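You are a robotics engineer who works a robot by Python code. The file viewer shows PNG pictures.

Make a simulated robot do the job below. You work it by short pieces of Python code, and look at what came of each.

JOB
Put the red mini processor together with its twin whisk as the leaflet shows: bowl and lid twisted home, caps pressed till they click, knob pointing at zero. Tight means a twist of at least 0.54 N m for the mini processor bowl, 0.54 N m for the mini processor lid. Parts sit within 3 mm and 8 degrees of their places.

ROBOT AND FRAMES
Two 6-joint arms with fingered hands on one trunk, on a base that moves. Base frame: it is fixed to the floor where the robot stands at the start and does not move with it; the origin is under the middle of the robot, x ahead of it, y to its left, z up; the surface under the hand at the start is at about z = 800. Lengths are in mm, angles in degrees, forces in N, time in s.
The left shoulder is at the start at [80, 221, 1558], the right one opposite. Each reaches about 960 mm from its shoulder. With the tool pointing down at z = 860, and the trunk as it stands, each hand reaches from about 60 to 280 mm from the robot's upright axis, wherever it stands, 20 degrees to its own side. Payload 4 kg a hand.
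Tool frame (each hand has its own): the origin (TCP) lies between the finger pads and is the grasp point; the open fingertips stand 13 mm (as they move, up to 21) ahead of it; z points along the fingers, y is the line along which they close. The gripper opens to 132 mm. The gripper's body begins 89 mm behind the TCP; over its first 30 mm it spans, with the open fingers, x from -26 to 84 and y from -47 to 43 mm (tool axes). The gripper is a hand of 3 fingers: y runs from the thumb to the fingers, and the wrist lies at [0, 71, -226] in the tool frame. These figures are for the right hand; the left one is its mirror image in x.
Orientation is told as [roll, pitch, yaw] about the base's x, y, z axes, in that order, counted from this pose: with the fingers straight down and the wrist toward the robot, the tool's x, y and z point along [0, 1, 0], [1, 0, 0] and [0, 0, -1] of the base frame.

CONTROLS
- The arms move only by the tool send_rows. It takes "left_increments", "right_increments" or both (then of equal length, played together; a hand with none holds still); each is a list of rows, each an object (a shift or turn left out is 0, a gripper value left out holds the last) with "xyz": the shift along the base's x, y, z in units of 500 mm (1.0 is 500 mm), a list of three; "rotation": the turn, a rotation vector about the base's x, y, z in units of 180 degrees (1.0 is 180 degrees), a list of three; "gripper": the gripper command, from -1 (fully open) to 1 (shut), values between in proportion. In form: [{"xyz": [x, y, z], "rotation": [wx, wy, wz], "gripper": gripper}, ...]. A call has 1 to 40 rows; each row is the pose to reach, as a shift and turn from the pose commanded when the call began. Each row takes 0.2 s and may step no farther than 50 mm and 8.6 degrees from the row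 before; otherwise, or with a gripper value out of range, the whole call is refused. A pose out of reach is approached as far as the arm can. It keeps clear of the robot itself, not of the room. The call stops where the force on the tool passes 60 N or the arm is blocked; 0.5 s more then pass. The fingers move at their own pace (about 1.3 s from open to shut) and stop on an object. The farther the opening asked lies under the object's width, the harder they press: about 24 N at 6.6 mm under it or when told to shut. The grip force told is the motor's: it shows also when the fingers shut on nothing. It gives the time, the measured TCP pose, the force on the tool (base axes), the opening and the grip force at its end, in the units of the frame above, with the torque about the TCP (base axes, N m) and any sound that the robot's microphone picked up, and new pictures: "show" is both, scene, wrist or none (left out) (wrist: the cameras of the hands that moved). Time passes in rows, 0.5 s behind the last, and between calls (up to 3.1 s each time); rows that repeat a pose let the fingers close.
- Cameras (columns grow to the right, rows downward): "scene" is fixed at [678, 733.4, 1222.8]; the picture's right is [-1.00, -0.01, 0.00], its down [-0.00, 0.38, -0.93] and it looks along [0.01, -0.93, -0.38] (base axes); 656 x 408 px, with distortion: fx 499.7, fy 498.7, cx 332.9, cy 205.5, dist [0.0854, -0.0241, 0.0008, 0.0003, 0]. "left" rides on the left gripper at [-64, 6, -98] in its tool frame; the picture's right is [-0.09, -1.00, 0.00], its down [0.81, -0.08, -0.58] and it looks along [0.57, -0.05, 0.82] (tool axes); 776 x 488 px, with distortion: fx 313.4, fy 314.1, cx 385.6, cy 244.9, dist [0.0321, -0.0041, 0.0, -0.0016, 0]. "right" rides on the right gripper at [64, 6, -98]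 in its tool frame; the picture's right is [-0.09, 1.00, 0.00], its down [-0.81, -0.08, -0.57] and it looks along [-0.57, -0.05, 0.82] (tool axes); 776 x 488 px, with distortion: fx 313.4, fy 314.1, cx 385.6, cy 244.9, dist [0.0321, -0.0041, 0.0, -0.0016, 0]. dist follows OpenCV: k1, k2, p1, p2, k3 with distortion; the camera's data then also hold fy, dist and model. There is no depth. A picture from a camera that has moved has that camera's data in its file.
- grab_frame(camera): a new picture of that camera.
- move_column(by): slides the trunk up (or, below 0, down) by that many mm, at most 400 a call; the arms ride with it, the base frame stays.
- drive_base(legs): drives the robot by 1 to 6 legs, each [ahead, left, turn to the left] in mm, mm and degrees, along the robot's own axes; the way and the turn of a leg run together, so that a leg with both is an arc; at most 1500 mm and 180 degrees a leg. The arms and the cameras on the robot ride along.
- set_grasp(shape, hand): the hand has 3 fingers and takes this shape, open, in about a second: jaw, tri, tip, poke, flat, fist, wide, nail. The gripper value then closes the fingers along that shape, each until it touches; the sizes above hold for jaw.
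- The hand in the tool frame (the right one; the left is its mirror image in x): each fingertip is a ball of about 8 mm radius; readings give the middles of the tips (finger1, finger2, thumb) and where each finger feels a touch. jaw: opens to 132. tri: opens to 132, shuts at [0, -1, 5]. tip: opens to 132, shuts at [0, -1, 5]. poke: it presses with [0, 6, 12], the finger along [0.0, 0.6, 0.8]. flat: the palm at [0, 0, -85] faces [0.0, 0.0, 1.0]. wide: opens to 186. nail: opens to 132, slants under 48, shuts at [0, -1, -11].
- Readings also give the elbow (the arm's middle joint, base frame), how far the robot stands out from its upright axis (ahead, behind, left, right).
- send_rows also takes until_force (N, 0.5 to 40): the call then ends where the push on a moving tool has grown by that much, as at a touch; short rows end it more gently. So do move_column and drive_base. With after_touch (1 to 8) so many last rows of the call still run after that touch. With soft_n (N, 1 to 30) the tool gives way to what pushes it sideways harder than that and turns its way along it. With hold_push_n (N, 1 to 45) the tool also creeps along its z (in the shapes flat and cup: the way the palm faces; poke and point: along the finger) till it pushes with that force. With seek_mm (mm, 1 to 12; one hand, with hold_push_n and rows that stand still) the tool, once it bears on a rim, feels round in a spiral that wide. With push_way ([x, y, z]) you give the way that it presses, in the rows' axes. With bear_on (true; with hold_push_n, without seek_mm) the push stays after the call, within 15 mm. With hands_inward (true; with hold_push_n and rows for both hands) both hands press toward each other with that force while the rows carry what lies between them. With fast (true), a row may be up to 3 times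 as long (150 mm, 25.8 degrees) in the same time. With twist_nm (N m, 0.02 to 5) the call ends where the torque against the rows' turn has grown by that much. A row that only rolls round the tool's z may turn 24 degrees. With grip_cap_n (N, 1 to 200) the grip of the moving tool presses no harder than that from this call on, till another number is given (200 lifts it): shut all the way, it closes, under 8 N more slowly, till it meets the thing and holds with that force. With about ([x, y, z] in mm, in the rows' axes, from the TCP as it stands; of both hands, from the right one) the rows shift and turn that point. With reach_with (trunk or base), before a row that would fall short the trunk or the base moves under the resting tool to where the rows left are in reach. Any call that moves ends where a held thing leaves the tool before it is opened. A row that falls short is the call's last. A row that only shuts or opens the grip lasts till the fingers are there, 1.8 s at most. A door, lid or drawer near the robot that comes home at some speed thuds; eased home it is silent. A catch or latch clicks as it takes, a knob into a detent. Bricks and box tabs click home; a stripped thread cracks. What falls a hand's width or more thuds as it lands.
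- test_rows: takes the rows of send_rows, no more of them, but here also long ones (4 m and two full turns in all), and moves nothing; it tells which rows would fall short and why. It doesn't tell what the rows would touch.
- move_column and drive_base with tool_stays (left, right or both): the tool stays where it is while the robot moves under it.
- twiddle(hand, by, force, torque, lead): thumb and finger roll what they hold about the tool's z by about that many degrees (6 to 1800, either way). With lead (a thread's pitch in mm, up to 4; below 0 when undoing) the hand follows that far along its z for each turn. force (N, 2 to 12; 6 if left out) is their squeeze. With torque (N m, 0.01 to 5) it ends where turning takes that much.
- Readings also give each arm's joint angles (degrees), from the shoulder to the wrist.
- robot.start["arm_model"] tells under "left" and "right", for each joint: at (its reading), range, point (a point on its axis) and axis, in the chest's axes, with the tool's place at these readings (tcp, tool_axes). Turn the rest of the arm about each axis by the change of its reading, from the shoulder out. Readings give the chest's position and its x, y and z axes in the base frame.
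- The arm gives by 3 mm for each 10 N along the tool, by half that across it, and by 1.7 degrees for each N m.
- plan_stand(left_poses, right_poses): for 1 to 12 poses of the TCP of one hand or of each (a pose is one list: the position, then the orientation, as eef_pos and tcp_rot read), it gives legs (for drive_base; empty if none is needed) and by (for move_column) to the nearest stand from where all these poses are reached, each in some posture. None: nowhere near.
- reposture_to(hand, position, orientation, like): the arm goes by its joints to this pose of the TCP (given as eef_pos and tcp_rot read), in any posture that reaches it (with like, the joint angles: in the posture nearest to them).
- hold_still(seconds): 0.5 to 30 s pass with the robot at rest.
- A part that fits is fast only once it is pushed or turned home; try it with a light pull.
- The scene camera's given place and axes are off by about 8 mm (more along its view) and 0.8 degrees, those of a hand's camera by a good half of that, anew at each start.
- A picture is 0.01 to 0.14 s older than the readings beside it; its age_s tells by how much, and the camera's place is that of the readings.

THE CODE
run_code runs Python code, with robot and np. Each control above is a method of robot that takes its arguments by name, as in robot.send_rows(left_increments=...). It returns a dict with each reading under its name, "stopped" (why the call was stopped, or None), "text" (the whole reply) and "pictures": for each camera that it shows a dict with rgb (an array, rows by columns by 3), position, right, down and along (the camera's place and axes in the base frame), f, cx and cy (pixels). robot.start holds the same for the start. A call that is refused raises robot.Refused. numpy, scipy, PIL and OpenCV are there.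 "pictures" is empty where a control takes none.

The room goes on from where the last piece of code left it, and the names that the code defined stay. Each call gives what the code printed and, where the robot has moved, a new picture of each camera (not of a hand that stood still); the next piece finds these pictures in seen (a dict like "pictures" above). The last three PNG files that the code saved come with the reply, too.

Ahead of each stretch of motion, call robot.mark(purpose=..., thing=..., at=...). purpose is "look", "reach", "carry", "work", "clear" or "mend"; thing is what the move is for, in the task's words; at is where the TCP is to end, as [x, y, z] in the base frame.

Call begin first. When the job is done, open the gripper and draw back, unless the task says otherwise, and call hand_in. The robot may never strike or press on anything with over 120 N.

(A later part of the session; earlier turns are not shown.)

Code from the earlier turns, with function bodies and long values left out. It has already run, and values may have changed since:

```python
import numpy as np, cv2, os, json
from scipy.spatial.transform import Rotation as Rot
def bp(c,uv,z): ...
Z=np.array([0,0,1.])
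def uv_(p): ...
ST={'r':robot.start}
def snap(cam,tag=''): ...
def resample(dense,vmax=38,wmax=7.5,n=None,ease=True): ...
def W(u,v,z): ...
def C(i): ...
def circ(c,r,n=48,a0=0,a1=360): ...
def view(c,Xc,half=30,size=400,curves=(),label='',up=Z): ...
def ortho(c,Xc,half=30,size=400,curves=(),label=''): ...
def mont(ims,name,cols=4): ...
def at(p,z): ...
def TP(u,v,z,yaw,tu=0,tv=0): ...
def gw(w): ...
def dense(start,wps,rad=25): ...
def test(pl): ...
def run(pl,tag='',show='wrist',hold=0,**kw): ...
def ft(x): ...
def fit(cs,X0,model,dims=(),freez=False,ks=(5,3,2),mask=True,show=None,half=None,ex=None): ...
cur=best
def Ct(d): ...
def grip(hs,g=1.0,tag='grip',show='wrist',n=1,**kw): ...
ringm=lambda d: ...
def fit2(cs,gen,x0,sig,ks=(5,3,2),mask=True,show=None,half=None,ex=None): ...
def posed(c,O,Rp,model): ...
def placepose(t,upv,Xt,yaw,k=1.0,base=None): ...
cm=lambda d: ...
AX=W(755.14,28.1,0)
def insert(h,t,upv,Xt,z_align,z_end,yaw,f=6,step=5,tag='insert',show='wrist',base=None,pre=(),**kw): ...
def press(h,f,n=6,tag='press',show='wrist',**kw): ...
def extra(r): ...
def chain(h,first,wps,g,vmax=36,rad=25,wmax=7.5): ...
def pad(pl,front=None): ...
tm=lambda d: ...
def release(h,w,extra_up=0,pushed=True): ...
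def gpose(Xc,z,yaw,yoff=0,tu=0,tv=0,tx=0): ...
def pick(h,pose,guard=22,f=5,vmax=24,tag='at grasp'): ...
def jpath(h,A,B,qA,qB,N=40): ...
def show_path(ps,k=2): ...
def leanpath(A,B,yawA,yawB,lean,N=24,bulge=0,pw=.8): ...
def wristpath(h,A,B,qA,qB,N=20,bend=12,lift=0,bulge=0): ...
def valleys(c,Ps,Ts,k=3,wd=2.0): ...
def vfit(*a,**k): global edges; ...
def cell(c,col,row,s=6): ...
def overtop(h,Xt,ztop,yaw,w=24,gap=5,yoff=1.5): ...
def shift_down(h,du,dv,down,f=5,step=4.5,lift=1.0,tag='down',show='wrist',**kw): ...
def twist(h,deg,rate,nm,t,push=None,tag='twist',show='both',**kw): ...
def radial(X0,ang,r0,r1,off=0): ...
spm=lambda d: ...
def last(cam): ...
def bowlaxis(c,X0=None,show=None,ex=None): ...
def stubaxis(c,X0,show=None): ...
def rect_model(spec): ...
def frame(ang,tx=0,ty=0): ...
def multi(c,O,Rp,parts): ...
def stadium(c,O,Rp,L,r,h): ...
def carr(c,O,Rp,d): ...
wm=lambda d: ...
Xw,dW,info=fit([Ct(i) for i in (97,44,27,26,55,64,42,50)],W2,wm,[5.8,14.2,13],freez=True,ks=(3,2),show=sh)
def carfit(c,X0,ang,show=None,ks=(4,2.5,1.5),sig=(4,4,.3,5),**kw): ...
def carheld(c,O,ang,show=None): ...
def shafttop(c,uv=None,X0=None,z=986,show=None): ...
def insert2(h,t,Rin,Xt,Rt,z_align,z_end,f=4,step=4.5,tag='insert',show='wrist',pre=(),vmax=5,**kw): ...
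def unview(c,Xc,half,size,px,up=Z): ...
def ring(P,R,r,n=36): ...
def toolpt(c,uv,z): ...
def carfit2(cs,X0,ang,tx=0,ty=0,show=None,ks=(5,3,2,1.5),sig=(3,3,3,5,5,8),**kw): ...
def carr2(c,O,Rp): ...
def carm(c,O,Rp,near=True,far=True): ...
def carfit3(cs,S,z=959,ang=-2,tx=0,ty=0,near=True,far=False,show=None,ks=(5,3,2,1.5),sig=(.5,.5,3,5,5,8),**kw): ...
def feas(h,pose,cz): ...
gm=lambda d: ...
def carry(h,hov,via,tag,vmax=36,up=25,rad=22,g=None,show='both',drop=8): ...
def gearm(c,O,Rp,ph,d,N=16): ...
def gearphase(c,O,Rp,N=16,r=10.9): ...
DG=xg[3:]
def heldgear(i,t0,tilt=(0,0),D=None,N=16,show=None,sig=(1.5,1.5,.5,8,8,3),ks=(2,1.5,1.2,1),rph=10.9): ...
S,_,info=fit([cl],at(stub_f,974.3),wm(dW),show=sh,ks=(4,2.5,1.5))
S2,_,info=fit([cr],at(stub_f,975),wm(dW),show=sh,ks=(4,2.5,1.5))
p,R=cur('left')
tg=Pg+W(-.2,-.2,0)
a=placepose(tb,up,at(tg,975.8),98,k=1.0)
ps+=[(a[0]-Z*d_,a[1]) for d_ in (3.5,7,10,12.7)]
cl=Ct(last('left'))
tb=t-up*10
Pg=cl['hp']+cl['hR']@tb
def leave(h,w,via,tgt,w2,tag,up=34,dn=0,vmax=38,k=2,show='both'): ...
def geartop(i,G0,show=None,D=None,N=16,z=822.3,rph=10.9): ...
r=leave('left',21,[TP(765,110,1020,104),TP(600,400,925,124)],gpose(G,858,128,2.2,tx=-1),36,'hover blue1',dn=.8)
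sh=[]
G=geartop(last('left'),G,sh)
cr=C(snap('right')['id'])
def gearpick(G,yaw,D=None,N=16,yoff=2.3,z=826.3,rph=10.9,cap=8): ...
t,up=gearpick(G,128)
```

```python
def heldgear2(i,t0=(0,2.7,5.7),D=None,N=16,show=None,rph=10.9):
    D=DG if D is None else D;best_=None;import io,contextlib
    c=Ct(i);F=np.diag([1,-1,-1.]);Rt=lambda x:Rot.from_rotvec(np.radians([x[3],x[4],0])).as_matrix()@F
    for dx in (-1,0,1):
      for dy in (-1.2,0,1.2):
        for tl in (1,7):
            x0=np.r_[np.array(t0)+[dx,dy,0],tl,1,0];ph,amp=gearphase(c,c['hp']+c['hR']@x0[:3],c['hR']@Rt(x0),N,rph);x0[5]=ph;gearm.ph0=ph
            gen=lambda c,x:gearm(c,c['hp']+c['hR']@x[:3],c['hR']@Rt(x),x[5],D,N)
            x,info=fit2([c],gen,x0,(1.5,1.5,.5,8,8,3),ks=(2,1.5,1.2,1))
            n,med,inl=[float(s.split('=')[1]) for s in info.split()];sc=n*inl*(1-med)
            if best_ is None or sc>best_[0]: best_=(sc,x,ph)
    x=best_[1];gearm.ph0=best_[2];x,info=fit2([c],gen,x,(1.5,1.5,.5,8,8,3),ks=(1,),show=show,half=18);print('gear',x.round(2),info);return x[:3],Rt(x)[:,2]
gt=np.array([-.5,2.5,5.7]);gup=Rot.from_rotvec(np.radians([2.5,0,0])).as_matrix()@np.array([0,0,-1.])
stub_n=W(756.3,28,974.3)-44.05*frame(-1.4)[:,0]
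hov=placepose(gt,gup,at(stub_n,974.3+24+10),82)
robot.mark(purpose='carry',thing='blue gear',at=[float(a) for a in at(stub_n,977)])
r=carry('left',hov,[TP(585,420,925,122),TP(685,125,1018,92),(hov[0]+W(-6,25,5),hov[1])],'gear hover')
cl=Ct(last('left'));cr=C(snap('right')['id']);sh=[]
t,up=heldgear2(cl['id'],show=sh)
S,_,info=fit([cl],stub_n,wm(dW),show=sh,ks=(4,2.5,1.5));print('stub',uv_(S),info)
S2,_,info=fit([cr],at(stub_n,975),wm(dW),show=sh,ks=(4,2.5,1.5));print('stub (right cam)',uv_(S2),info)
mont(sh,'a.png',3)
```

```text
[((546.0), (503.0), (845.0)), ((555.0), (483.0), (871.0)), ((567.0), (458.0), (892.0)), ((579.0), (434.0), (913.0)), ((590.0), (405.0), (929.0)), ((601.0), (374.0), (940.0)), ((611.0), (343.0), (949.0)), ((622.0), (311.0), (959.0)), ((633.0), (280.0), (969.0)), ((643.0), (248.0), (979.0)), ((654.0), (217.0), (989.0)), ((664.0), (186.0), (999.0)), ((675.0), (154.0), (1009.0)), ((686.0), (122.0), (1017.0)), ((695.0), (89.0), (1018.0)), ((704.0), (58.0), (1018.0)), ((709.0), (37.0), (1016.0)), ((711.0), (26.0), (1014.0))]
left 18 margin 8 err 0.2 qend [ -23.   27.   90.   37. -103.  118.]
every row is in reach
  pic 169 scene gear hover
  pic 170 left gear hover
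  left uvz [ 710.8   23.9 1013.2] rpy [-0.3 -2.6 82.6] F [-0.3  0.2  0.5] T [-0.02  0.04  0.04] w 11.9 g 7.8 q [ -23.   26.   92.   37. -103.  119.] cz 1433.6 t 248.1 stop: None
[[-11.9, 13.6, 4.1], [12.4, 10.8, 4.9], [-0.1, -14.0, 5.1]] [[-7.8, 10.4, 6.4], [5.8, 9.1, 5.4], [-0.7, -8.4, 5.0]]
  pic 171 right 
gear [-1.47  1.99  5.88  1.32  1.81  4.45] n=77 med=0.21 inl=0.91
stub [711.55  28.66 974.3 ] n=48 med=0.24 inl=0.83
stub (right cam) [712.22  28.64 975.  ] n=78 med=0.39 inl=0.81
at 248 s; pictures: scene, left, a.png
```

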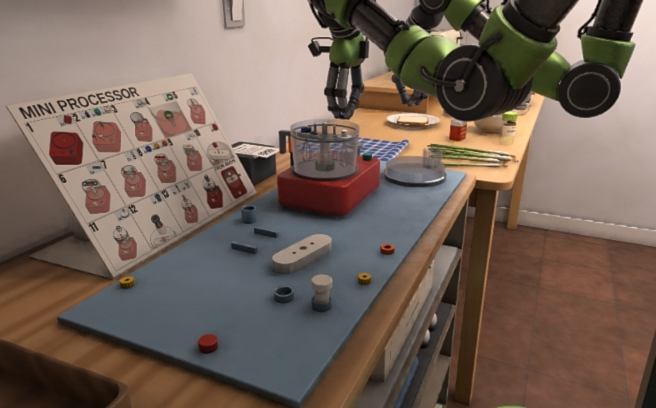

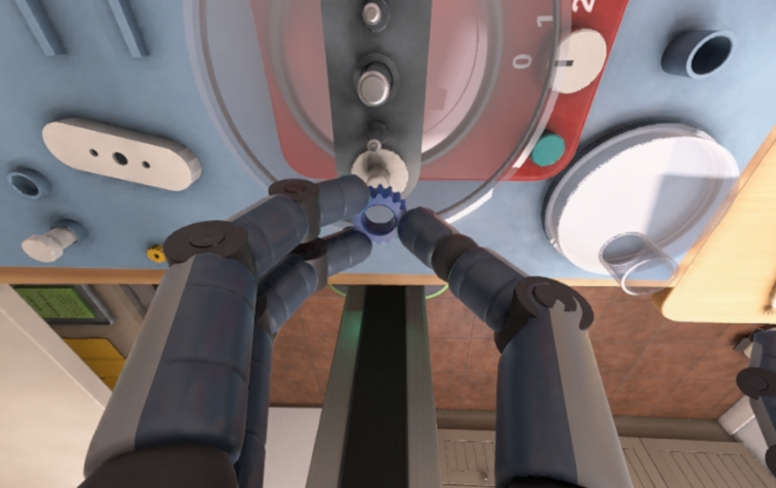

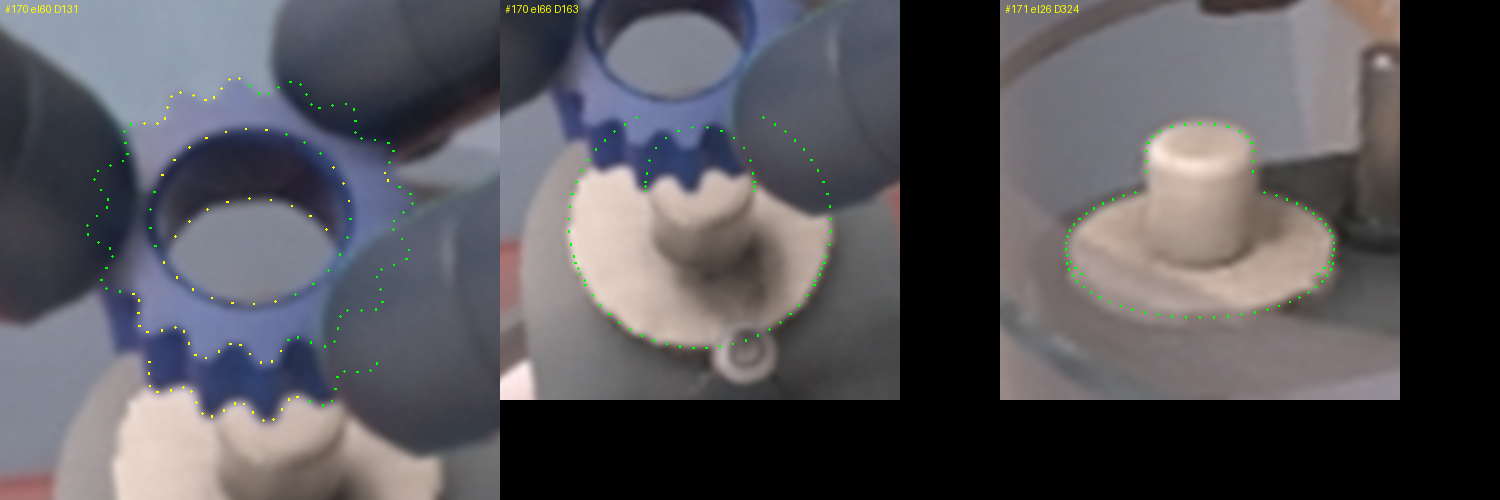

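```python
def over(h,tb,up,Xt,z,yaw,tag='over'):
    a=placepose(tb,up,at(Xt,z),yaw)
    ps=resample(dense(cur(h),[(a[0]+Z*8,a[1]),a],6),6,3,ease=False)
    return run({h:(ps,[None]*len(ps))},tag,show='both',until_force=3)
tb=t-up*10;S=W(711.8,28.7,974.8)
r=over('left',tb,up,S,978,82,'over stub')
cl=Ct(last('left'));cr=C(snap('right')['id']);sh=[];t,up=heldgear2(cl['id'],t,show=sh);tb=t-up*10
Pg=cl['hp']+cl['hR']@tb;print('gear bottom',uv_(Pg),'axis',uv_(cl['hR']@up).round(3))
S,_,info=fit([cl],S,wm(dW)[2:],show=sh,ks=(3,2,1.5));print('stub',uv_(S),info)
sh+=[view(cr,S2,25,500,[circ(S2,5.85)])];mont(sh,'a.png',3)
```

```text
pic 172 scene over stub
  pic 173 left over stub
  left uvz [710.2  29.2 992.5] rpy [-1.8 -1.1 81.9] F [ 0.5 -0.6 -0.3] T [ 0.04 -0.01  0.  ] w 11.2 g 7.9 q [ -22.   24.   92.   38. -100.  116.] cz 1433.6 t 249.4 stop: None
  pic 174 right 
gear [-1.51  2.16  5.93  2.96  1.13  3.97] n=75 med=0.17 inl=0.92
gear bottom [712.28  30.84 976.66] axis [-0.01  0.03  1.  ]
stub [712.17  28.9  974.8 ] n=29 med=0.33 inl=0.76
at 249 s; pictures: scene, left, a.png
```

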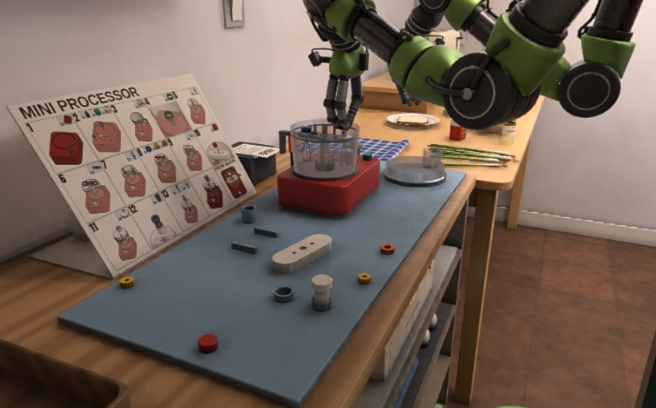

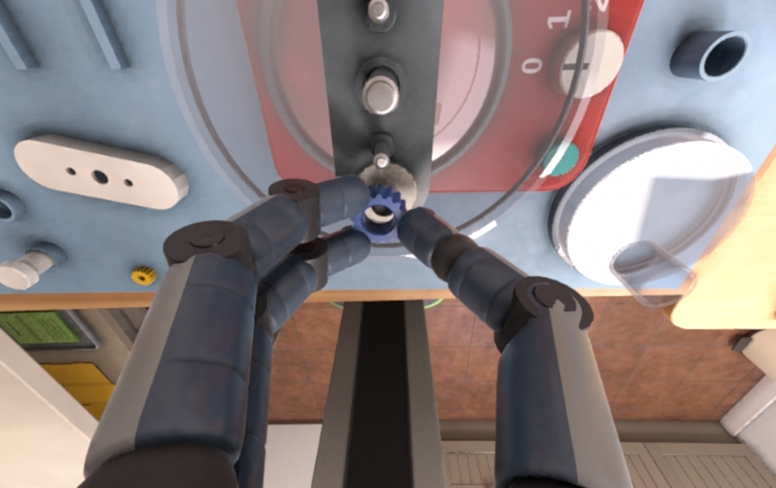

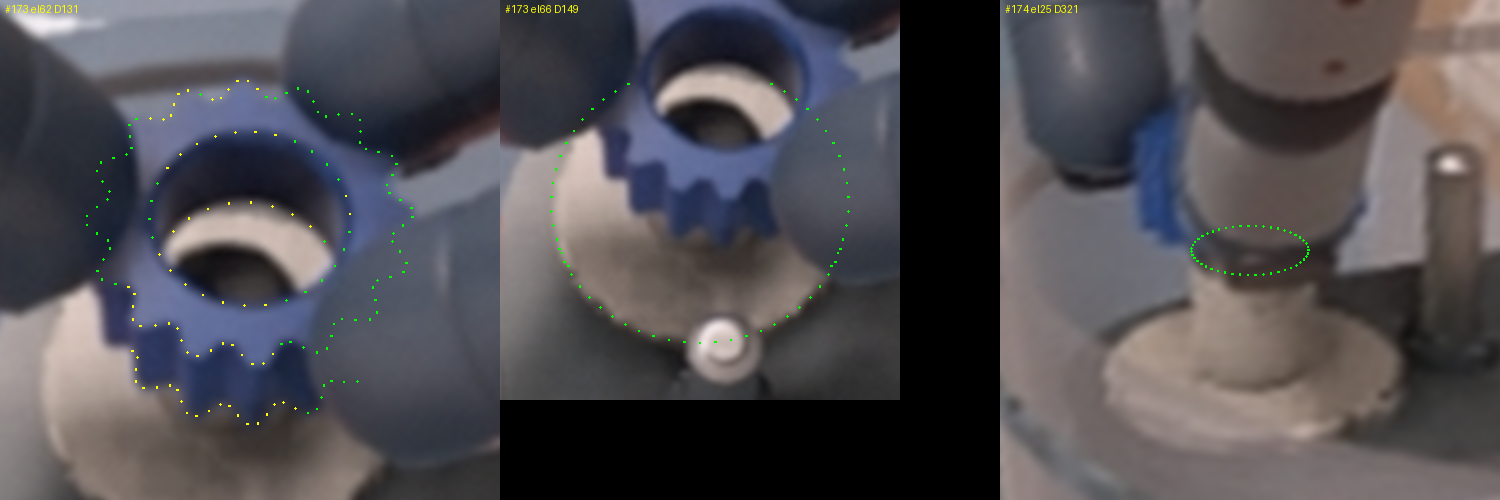

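```python
r=shift_down('left',-.5,-1.9,13.5,f=2.5,step=3.5,lift=0,tag='gear on',show='both');print(r['left_fingertips'],r.get('left_touch'))
cl=Ct(last('left'));cr=C(snap('right')['id']);sh=[];t,up=heldgear2(cl['id'],t,show=sh);tb=t-up*10
Pg=cl['hp']+cl['hR']@tb;print('gear bottom',uv_(Pg),'axis',uv_(cl['hR']@up).round(3))
sh+=[view(cr,at(AX,965),70,500)];mont(sh,'a.png',3)
```

```text
pic 175 scene gear on
  pic 176 left gear on
  left uvz [708.1  28.  981.1] rpy [-1.8 -1.1 81.8] F [ 0.8 -0.2  0.5] T [ 0.    0.   -0.01] w 11.2 g 8.6 q [-22.  23.  91.  38. -99. 114.] cz 1433.6 t 251.1 stop: None
[[-11.9, 13.6, 4.1], [11.6, 11.8, 5.3], [-0.1, -14.0, 5.1]] [[-8.0, 9.7, 5.9], [6.4, 8.2, 5.0], [-0.5, -7.7, 4.4]]
  pic 177 right 
gear [-1.5   2.1   6.06  3.87  2.15  4.26] n=72 med=0.17 inl=0.94
gear bottom [709.95  29.5  965.13] axis [0.01 0.05 1.  ]
at 251 s; pictures: scene, left, a.png
```

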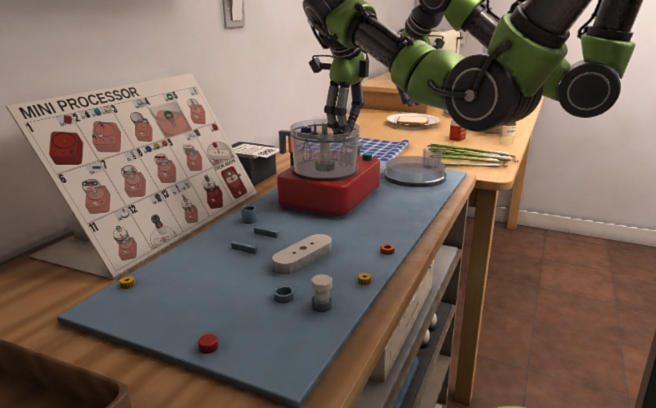

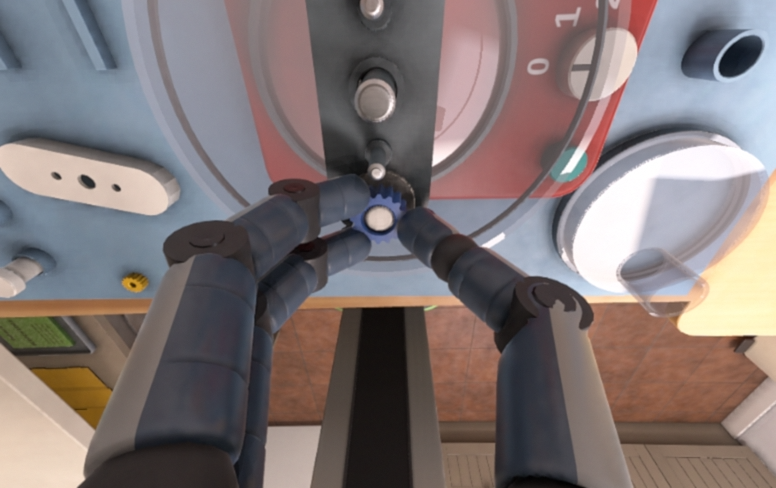

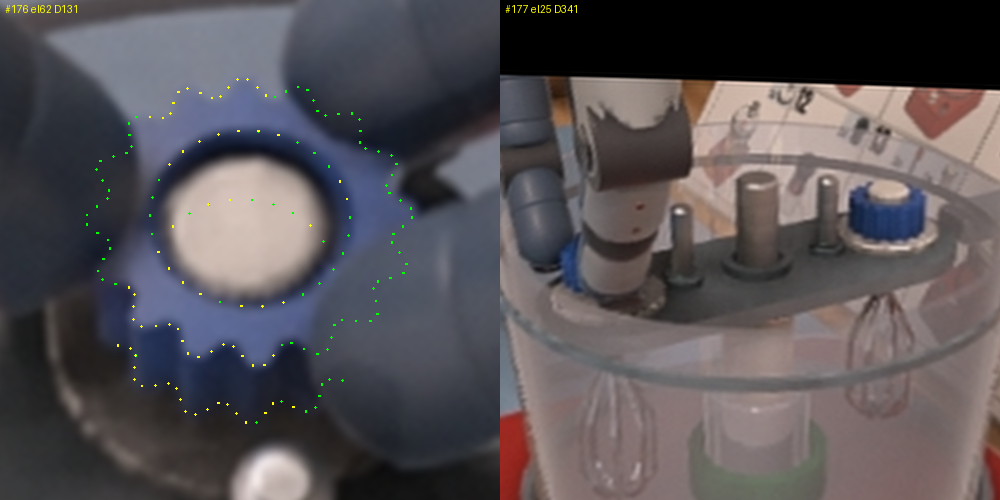

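```python
G=W(553.6,201.7,822.3)
robot.mark(purpose='reach',thing='orange gear',at=[float(a) for a in at(G,827)])
r=leave('left',20,[TP(665,95,1015,88),TP(570,188,910,96)],gpose(G,858,97,2.2,tx=-1),36,'hover orange',dn=1.5)
cl=Ct(last('left'));sh=[view(cl,G,20,500),ortho(cl,G,20,500)];cr=C(snap('right')['id']);x2=carfit3(cr,W(756,27.5,0),961,-2.4,-2,0,far=True,sig=(2,2,2,3,3,3));sh.append(view(cr,at(AX,965),70,500));mont(sh,'a.png')
```

```text
[((708), (28), (980)), ((708), (28), (980)), ((708), (28), (1000)), ((693), (51), (1015)), ((674), (80), (1015)), ((654), (105), (1003)), ((635), (125), (982)), ((615), (144), (960)), ((596), (163), (938)), ((576), (182), (916)), ((563), (193), (889)), ((557), (197), (868)), ((554), (200), (858))]
left 13 margin 9 err 0.2 qend [ -4. -11. 111.  38. -91. 106.]
every row is in reach
  pic 178 scene hover orange
  pic 179 left hover orange
  left uvz [555.9 199.  856.8] rpy [-0.3 -1.3 96.8] F [ 0.  -0.1  0.1] T [ 0.01  0.   -0.01] w 36.3 g 0.1 q [ -4. -11. 112.  38. -92. 105.] cz 1433.8 t 254.6 stop: None
  pic 180 right 
carrier [756.18  27.42 961.12] [-1.2 -2.7  0. ] n=185 med=0.41 inl=0.75
at 255 s; pictures: scene, left, a.png
```

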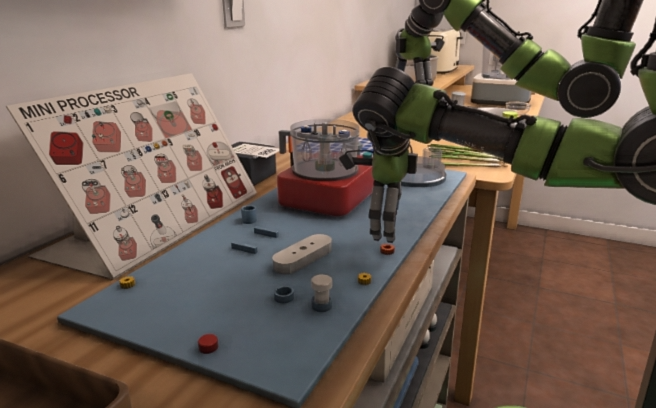

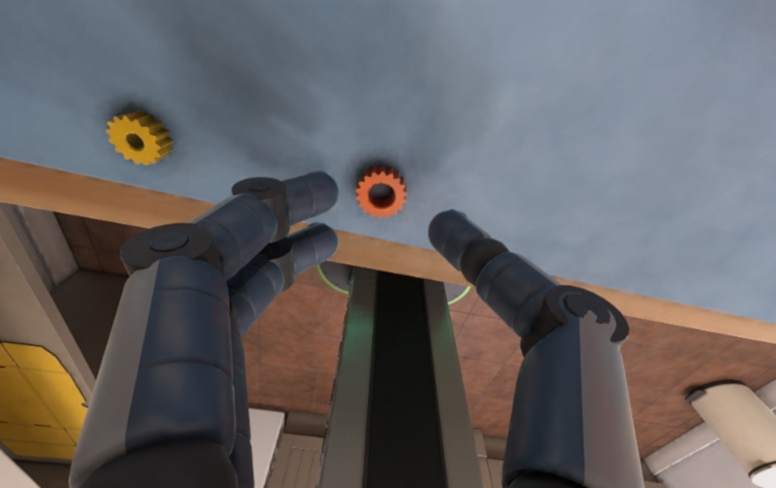

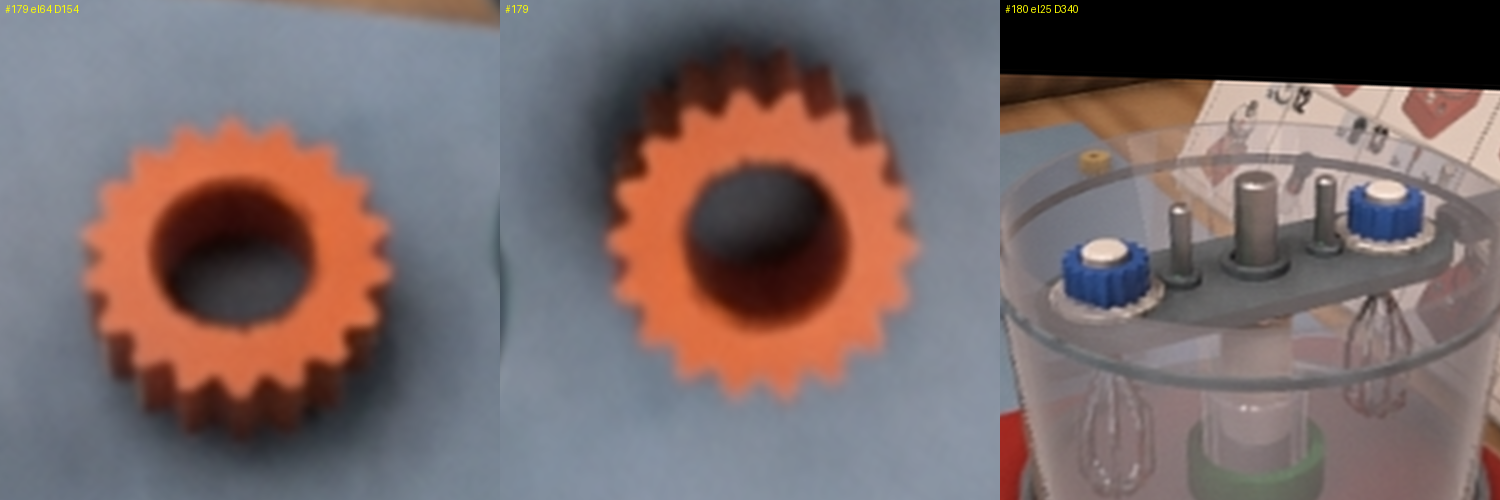

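```python
def geardims(i,G0,rb,rm,Ns=(14,15,16,17,18,19,20),show=None):
    c=Ct(i);G1,d,info=fit([c],at(G0,822.3),lambda d:[('arc',d[0],0,'all')],dims=(rb,),ks=(5,3,2))
    res=[(gearphase(c,G1,np.eye(3),N,rm+.2)[1],N) for N in Ns];N=max(res)[1];ph=gearphase(c,G1,np.eye(3),N,rm+.2)[0];gearm.ph0=ph
    x,info=fit2([c],lambda c,x:gearm(c,at(x[:2],822.3),np.eye(3),x[2],x[3:],N),np.r_[G1[:2],ph,rm,.7,d[0],10,d[0]],[1,1,3,1,.3,1,.3,.5],ks=(1.5,1.2,1),show=show,half=18)
    print(N,x[3:].round(2),uv_(at(x[:2],822.3)),info);return at(x[:2],822.3),x[3:],N
sh=[];G,DO,NO=geardims(179,W(552.8,200.8,0),6.65,11.7,show=sh);mont(sh,'b.png')
t,up=gearpick(G,97,D=DO,N=NO,yoff=2.0,rph=11.9)
```

```text
18 [11.63  0.57  6.69  9.97  6.88] [554.04 200.63 822.3 ] n=178 med=0.18 inl=0.98
  pic 181 left at grasp
  left uvz [553.2 198.1 827.9] rpy [ 0.3 -1.1 97.2] F [0.  0.7 1.4] T [-0.03 -0.   -0.03] w 35.4 g 0.1 q [ -4. -11. 107.  38. -87. 103.] cz 1433.8 t 256.9 stop: stopped in row 7 (left hand): the force on the tool changed by as much as was asked; the commanded pose now lies on the row's line, as far along as the tool got
   touch [None, None, [-3.5, -29.2, 15.5]]
gear [553.65 201.14 822.3 ] n=177 med=0.22 inl=0.94 in tool [-0.9  2.9  5.7]
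  pic 182 left grip
  >> left_mean force: [-0.4, -0.82, 1.83] | right_mean force: [0.13, -0.32, -0.16]
  left uvz [553.4 198.1 826.9] rpy [ 0.4 -1.1 97.2] F [ 0.3 -0.5  0.4] T [-0.02  0.01 -0.04] w 15.5 g 8.2 q [ -5. -11. 107.  38. -87. 103.] cz 1433.8 t 258.6 stop: None
   tips [[-11.4, 15.0, 4.5], [11.8, 14.3, 4.8], [0.2, -16.1, 3.0]]
[[-7.7, 11.2, 5.2], [7.2, 9.4, 5.3], [0.4, -9.6, 4.0]]
gear [ 0.2   2.03  5.6   2.4   1.27 -4.63] n=105 med=0.24 inl=0.91
at 259 s; pictures: scene, left, b.png, a.png
```

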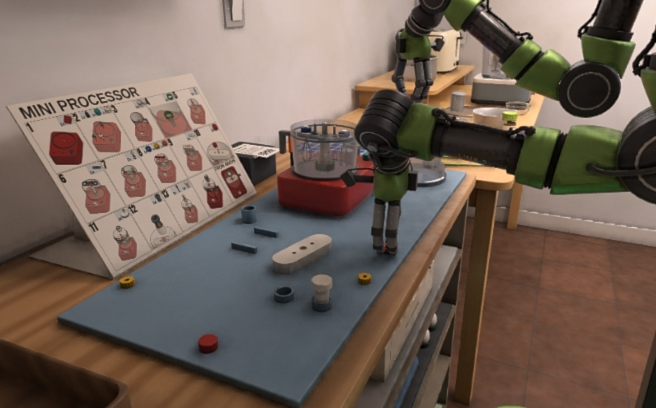

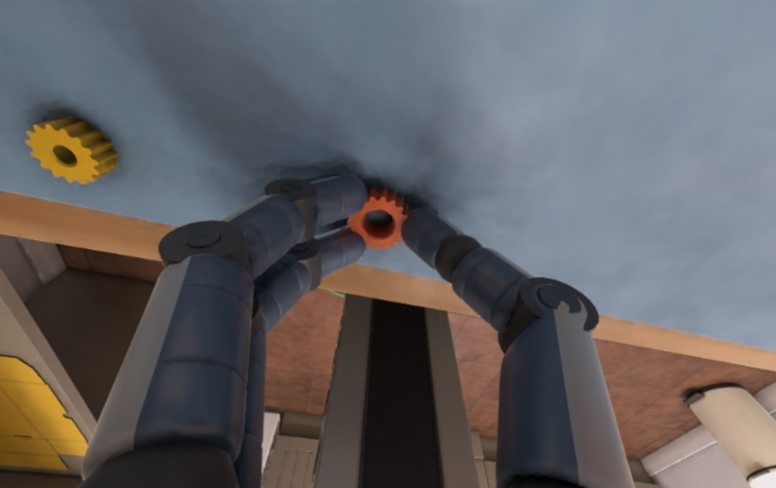

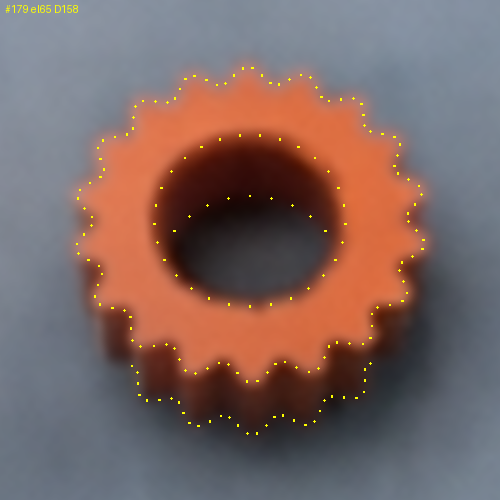

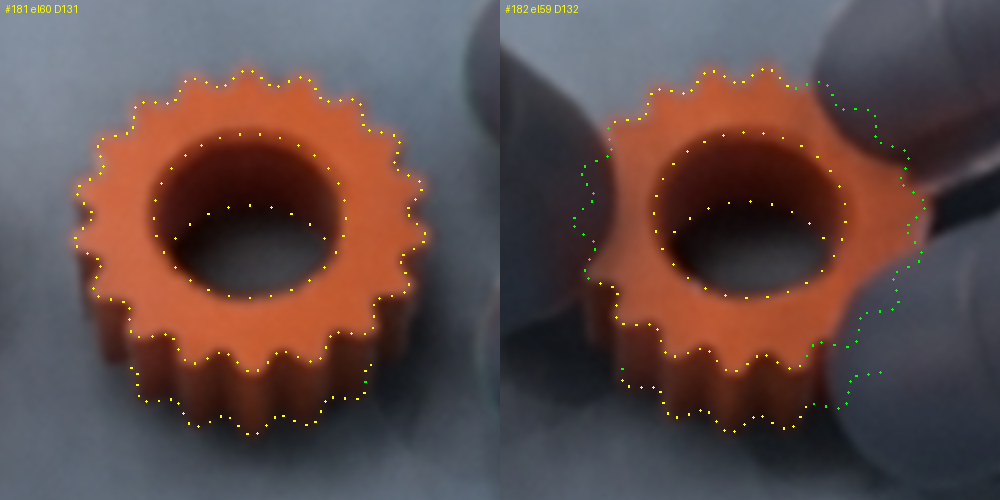

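```python
hov=placepose(t,up,at(W(756.2,27.6,0),986+24+10),89)
robot.mark(purpose='carry',thing='orange gear',at=[float(a) for a in at(AX,978)])
r=carry('left',hov,[TP(600,170,940,95),TP(675,100,1026,92),(hov[0]+W(-20,18,4),hov[1])],'gear hover')
cl=Ct(last('left'));cr=C(snap('right')['id']);sh=[]
t,up=heldgear2(cl['id'],t,D=DO,N=NO,rph=11.9,show=sh)
x=carfit3(cl,W(756,27.5,0),960.3,-1.3,-1,0,far=True,show=sh,sig=(2,2,.3,3,1,1))
S,_,info=fit([cl],at(x[:3],986),[('arc',5.85,-.9,'near'),('side',5.85,-1.5,5.85,-20)],ks=(3,2,1.5),show=sh,half=20);print('shaft',uv_(S),info)
mont(sh,'a.png',3)
```

```text
[((554.0), (198.0), (843.0)), ((565.0), (191.0), (873.0)), ((579.0), (183.0), (901.0)), ((594.0), (173.0), (928.0)), ((611.0), (160.0), (952.0)), ((629.0), (143.0), (973.0)), ((647.0), (126.0), (994.0)), ((666.0), (109.0), (1015.0)), ((688.0), (88.0), (1026.0)), ((711.0), (66.0), (1028.0)), ((734.0), (46.0), (1029.0)), ((749.0), (32.0), (1027.0)), ((756.0), (25.0), (1026.0))]
left 13 margin 9 err 0.2 qend [-21.  32.  84.  35. -98. 121.]
every row is in reach
  pic 183 scene gear hover
  pic 184 left gear hover
  left uvz [ 757.    24.5 1025.8] rpy [-1.4 -2.2 89.2] F [ 0.2 -0.6 -0.9] T [0.   0.   0.01] w 15.0 g 8.0 q [-22.  31.  86.  35. -98. 121.] cz 1432.8 t 261.7 stop: None
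[[-11.4, 15.0, 4.5], [11.8, 14.3, 4.8], [0.1, -16.1, 4.6]] [[-7.3, 10.8, 6.1], [7.1, 9.8, 4.9], [1.9, -9.3, 3.8]]
  pic 185 right 
gear [-0.21  1.85  5.37  4.03  3.18 -4.  ] n=109 med=0.31 inl=0.95
carrier [756.53  28.69 960.14] [-2.  -0.6 -0.5] n=136 med=0.31 inl=0.71
shaft [756.47  28.36 986.  ] n=25 med=0.58 inl=0.68
at 262 s; pictures: scene, left, a.png
```

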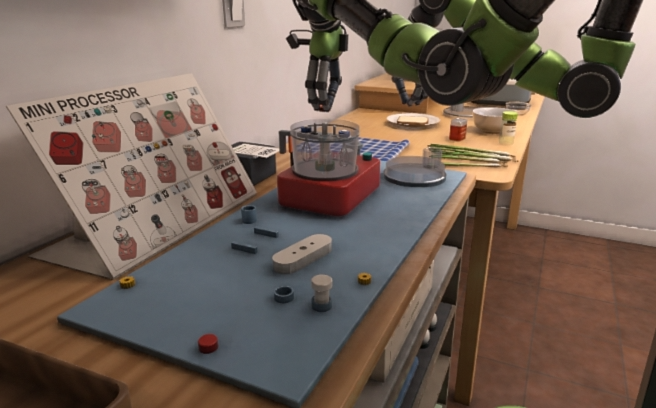

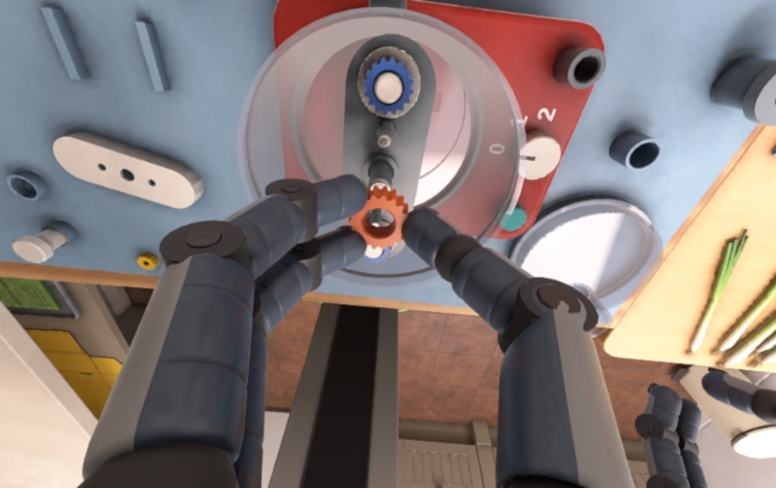

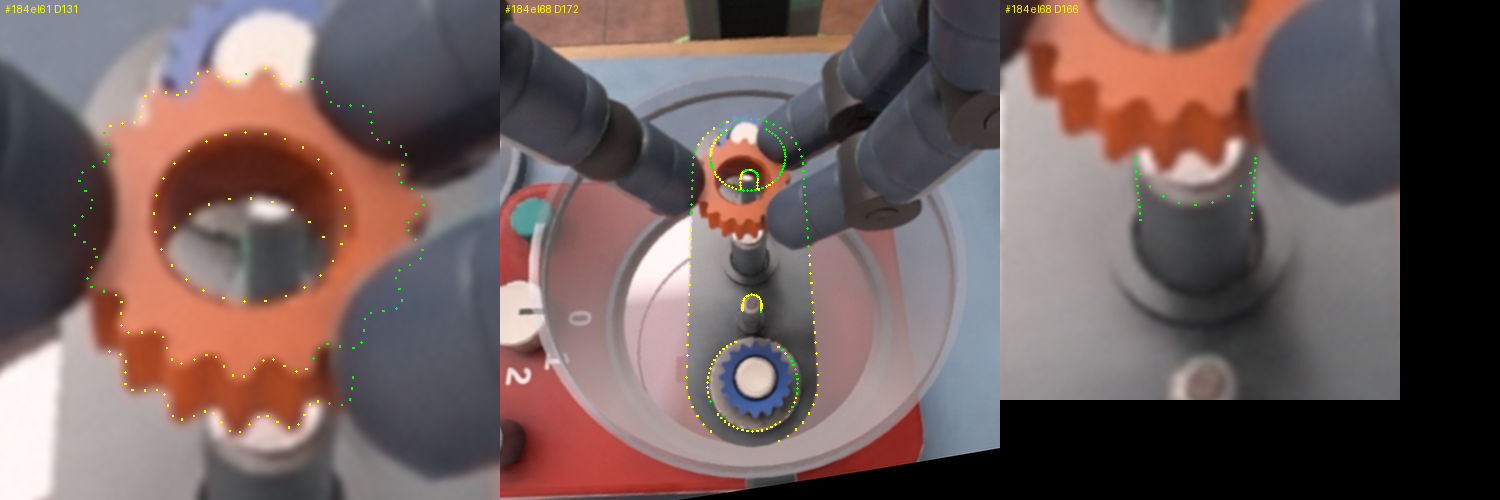

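```python
tb=t-up*10;S=W(756.3,28.3,986)
r=over('left',tb,up,S,990,89,'over shaft')
cl=Ct(last('left'));cr=C(snap('right')['id']);sh=[];t,up=heldgear2(cl['id'],t,D=DO,N=NO,rph=11.9,show=sh);tb=t-up*10
Pg=cl['hp']+cl['hR']@tb;print('gear bottom',uv_(Pg),'axis',uv_(cl['hR']@up).round(3))
x=carfit3(cl,W(756,27.5,0),960.3,-1.8,-1,0,far=True,show=sh,sig=(2,2,.3,3,1,1))
sh+=[view(cr,S,25,500,[circ(S,5.85)]),view(cl,S,20,500,[circ(S,5.85),circ(at(S,962),5.85)])];mont(sh,'a.png',4)
```

```text
pic 186 scene over shaft
  pic 187 left over shaft
  left uvz [ 755.7   27.7 1004.2] rpy [-3.2 -3.9 88.9] F [-0.4 -1.1  1. ] T [ 0.   -0.03  0.  ] w 15.0 g 8.1 q [-22.  30.  86.  33. -96. 119.] cz 1432.8 t 263.7 stop: None
  pic 188 right 
gear [-0.71  1.99  4.71  3.55  2.69 15.2 ] n=105 med=0.27 inl=0.96
gear bottom [756.81  30.   989.73] axis [-0.01 -0.01  1.  ]
carrier [756.28  28.77 959.95] [-1.8 -0.5  1. ] n=145 med=0.53 inl=0.62
at 264 s; pictures: scene, left, a.png
```

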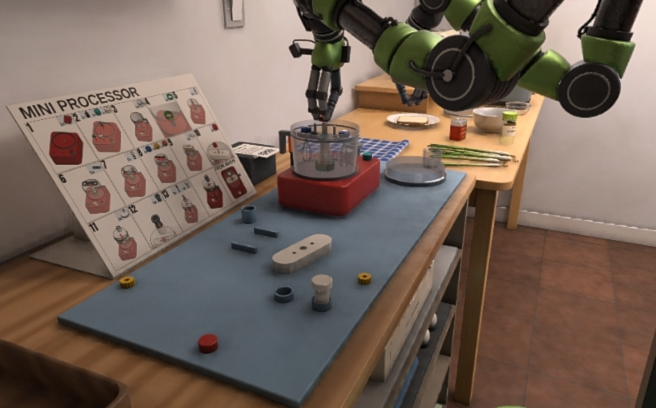

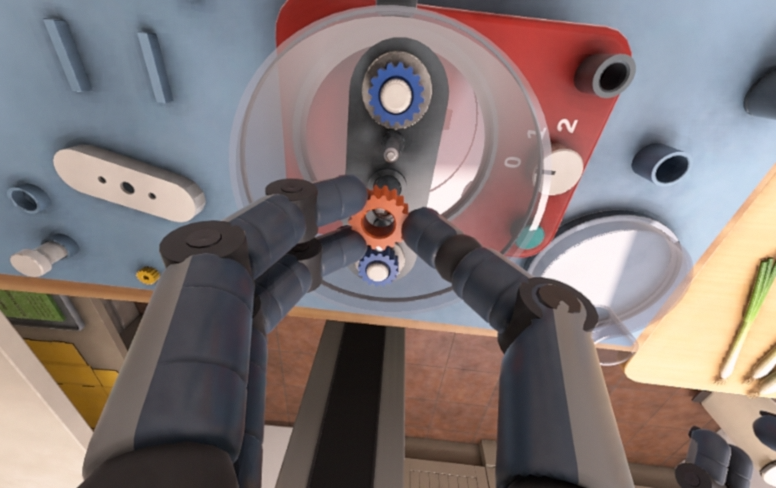

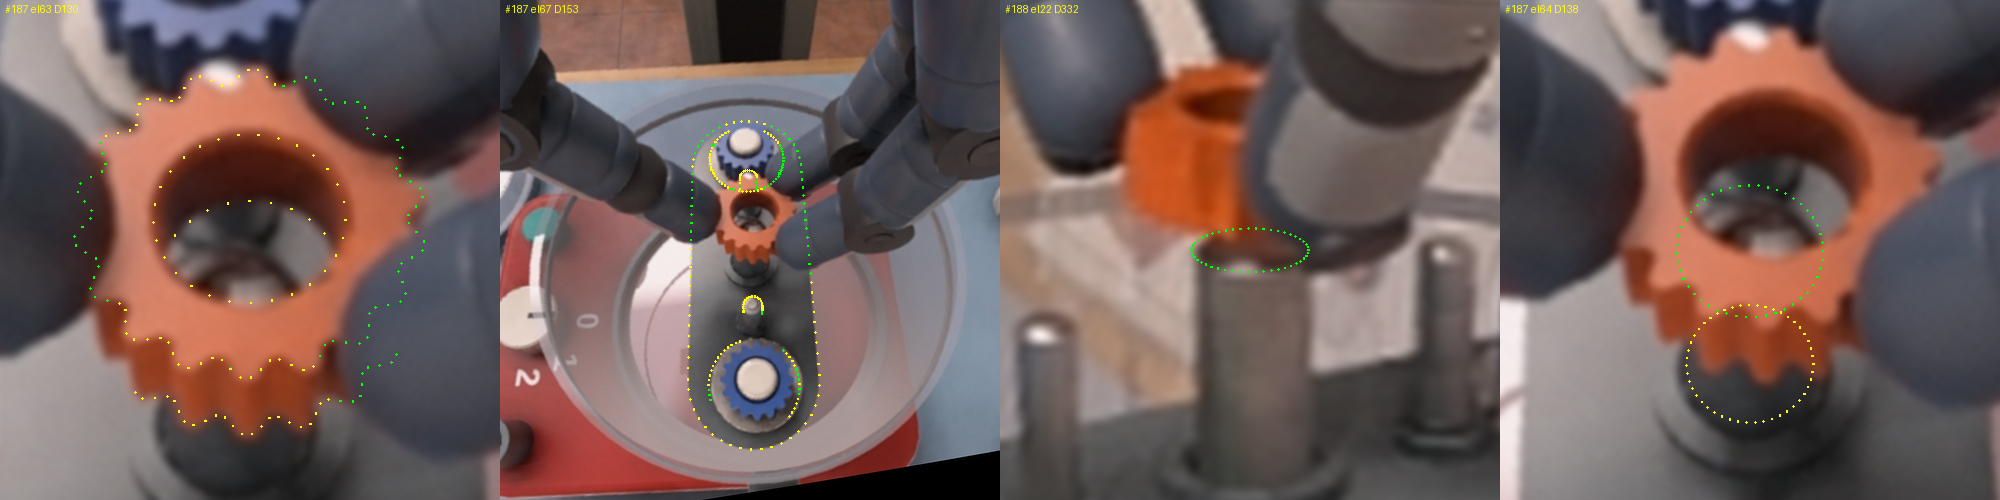

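```python
r=shift_down('left',.2,-1.3,26.8,f=3,step=4.5,lift=0,tag='gear on',show='both');print(r['left_fingertips'],r.get('left_touch'))
cl=Ct(last('left'));cr=C(snap('right')['id']);sh=[];t,up=heldgear2(cl['id'],t,D=DO,N=NO,rph=11.9,show=sh);tb=t-up*10
Pg=cl['hp']+cl['hR']@tb;print('gear bottom',uv_(Pg),'axis',uv_(cl['hR']@up).round(3))
sh+=[view(cr,at(AX,965),70,500)];mont(sh,'a.png',3)
```

```text
pic 189 scene gear on
  pic 190 left gear on
  left uvz [754.4  25.7 979. ] rpy [-3.2 -3.9 88.9] F [0.2 1.3 0.7] T [-0.01  0.   -0.02] w 15.2 g 6.1 q [-22.  28.  83.  32. -93. 117.] cz 1432.8 t 265.8 stop: None
[[-11.4, 15.0, 4.5], [11.8, 14.3, 4.8], [0.1, -17.5, 3.3]] [[-8.2, 10.9, 5.1], [6.3, 9.7, 5.1], [1.3, -10.3, 4.8]]
  pic 191 right 
gear [-0.94  1.81  4.41  1.7   2.21 -5.51] n=92 med=0.25 inl=0.85
gear bottom [755.82  28.17 964.78] axis [-0.02 -0.04  1.  ]
at 266 s; pictures: scene, left, a.png
```

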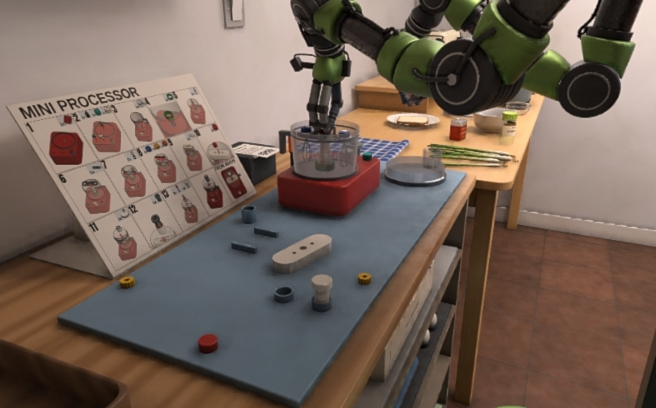

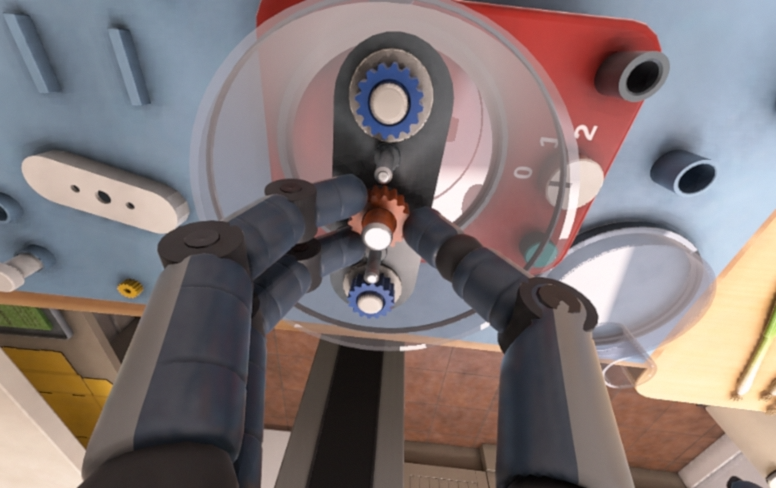

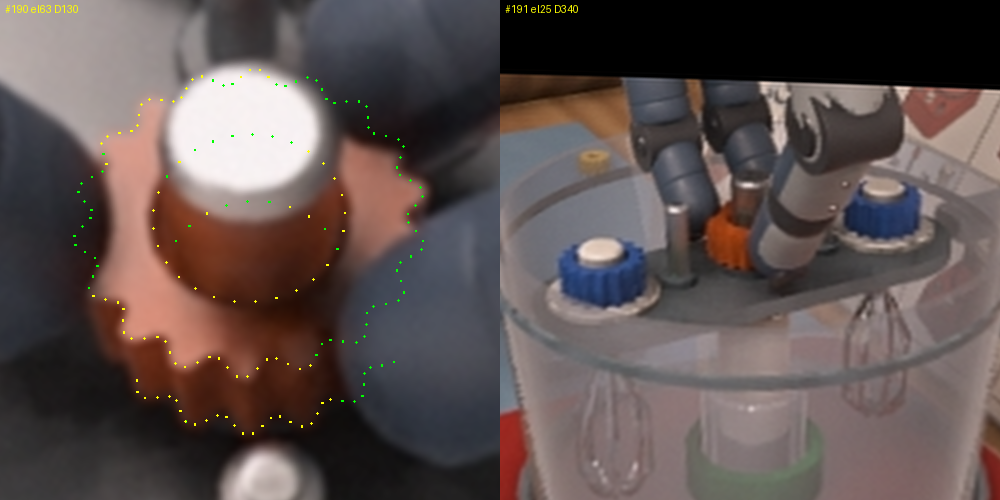

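```python
G=bp(Ct(179),np.array([136,138.]),822.3);print(uv_(G))
robot.mark(purpose='reach',thing='yellow gear',at=[float(a) for a in at(G,827)])
r=leave('left',24,[TP(700,115,1015,93),TP(575,290,910,103)],gpose(G,858,105,2.2,tx=-1),36,'hover yellow1',dn=1.2,up=36)
sh=[];G,DY,NY=geardims(last('left'),G,3.7,11,Ns=(12,13,14,15,16,17,18),show=sh)
cl=Ct(last('left'));sh+=[ortho(cl,G,20,500)];cr=C(snap('right')['id']);x2=carfit3(cr,W(756,27.5,0),961,-2.4,-2,0,far=True,sig=(2,2,2,3,3,3));sh.append(view(cr,at(AX,965),70,500));mont(sh,'a.png')
```

```text
[556.4  309.21 822.3 ]
[((754), (26), (978)), ((754), (26), (978)), ((754), (26), (997)), ((742), (47), (1015)), ((724), (76), (1015)), ((706), (105), (1014)), ((687), (133), (1004)), ((669), (158), (989)), ((651), (183), (974)), ((633), (208), (959)), ((615), (233), (944)), ((597), (259), (929)), ((580), (283), (913)), ((567), (298), (887)), ((560), (304), (868)), ((557), (307), (858))]
left 16 margin 10 err 0.2 qend [ 15. -10. 111.  40. -99.  97.]
every row is in reach
  pic 192 scene hover yellow1
  pic 193 left hover yellow1
  left uvz [558.3 308.3 856.7] rpy [  0.1  -1.  105.1] F [-0.8 -0.  -0.8] T [ 0.01 -0.02 -0.01] w 36.5 g 0.2 q [ 16. -10. 111.  40. -99.  96.] cz 1432.8 t 270.3 stop: None
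18 [10.54  0.35  3.71 10.15  3.86] [554.3  311.86 822.3 ] n=147 med=0.40 inl=0.83
  pic 194 right 
carrier [754.58  28.26 961.59] [-1.4 -2.4 -0.2] n=188 med=0.42 inl=0.72
at 270 s; pictures: scene, left, a.png
```

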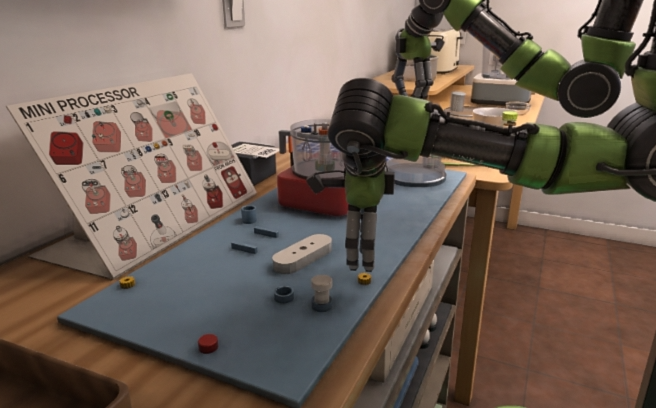

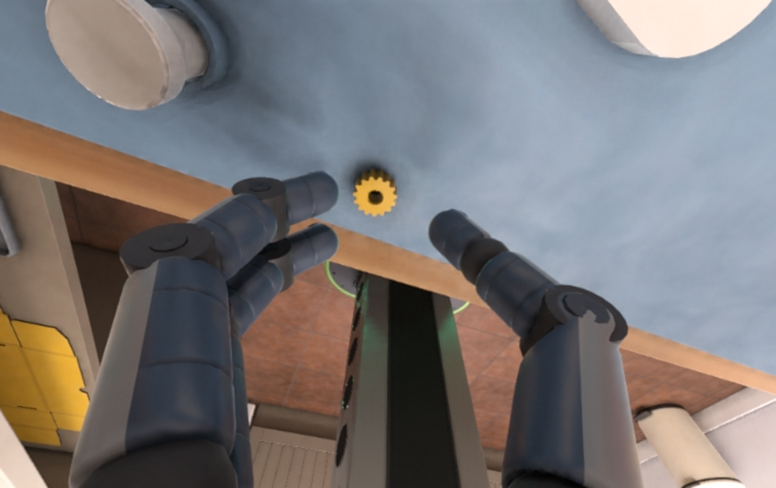

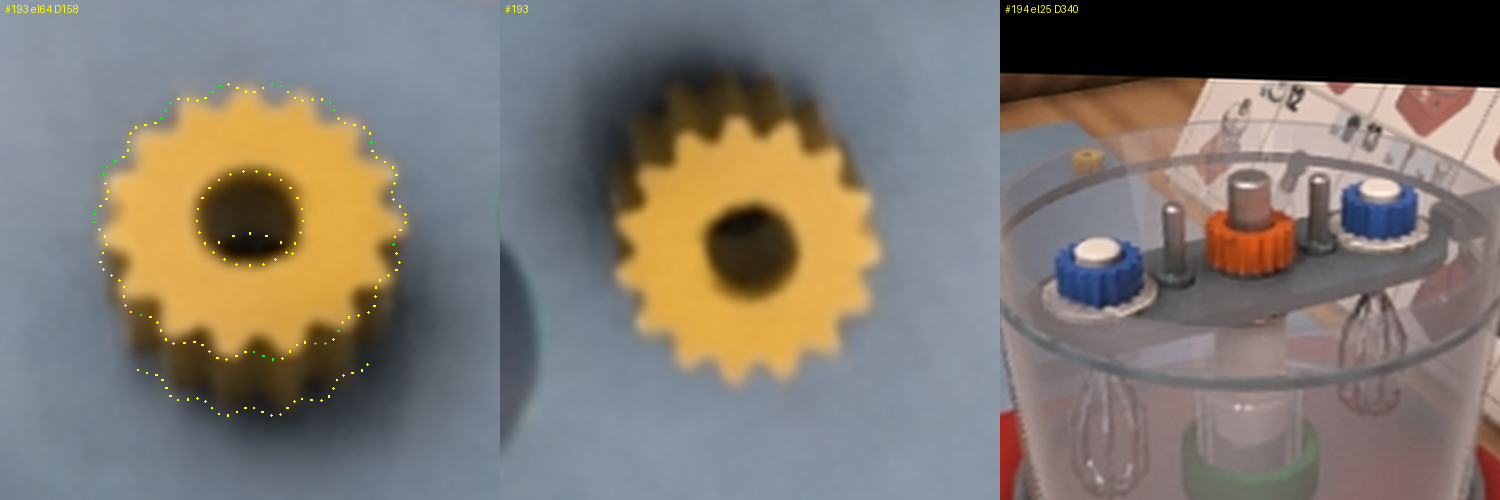

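```python
sh=[];G,DY,NY=geardims(193,G,3.7,9.9,Ns=(14,15,16),show=sh);mont(sh,'b.png')
t,up=gearpick(G,105,D=DY,N=NY,yoff=2.6,rph=10.1)
```

```text
15 [9.89 0.62 3.73 9.91 3.78] [554.23 311.94 822.3 ] n=149 med=0.23 inl=0.98
  pic 195 left at grasp
  left uvz [555.3 309.1 826.8] rpy [ -0.2  -1.5 105. ] F [ 0.7 -0.5  1.4] T [-0.06 -0.01  0.02] w 36.5 g 0.0 q [ 16. -11. 107.  39. -95.  93.] cz 1432.8 t 272.3 stop: None
   touch [None, None, [1.8, -28.7, 14.6]]
gear [554.47 312.22 822.3 ] n=148 med=0.24 inl=0.97 in tool [-0.   3.1  4.6]
  pic 196 left grip
  >> left_mean force: [0.12, -0.74, 1.94] | right_mean force: [0.22, 0.06, 0.04]
  left uvz [555.  309.6 827.2] rpy [ -0.3  -1.6 105.1] F [-0.  -0.4  0.8] T [ 0.01 -0.03  0.01] w 12.7 g 6.1 q [ 16. -11. 107.  38. -94.  93.] cz 1432.8 t 274.4 stop: None
   tips [[-12.0, 12.8, 5.6], [12.0, 11.5, 4.9], [0.1, -15.0, 2.5]]
[[-5.9, 9.2, 4.3], [7.2, 8.0, 5.3], [1.5, -7.7, 5.4]]
gear [ 0.99  2.36  5.56  0.81 -0.45 -1.6 ] n=76 med=0.27 inl=0.91
at 274 s; pictures: scene, left, b.png, a.png
```

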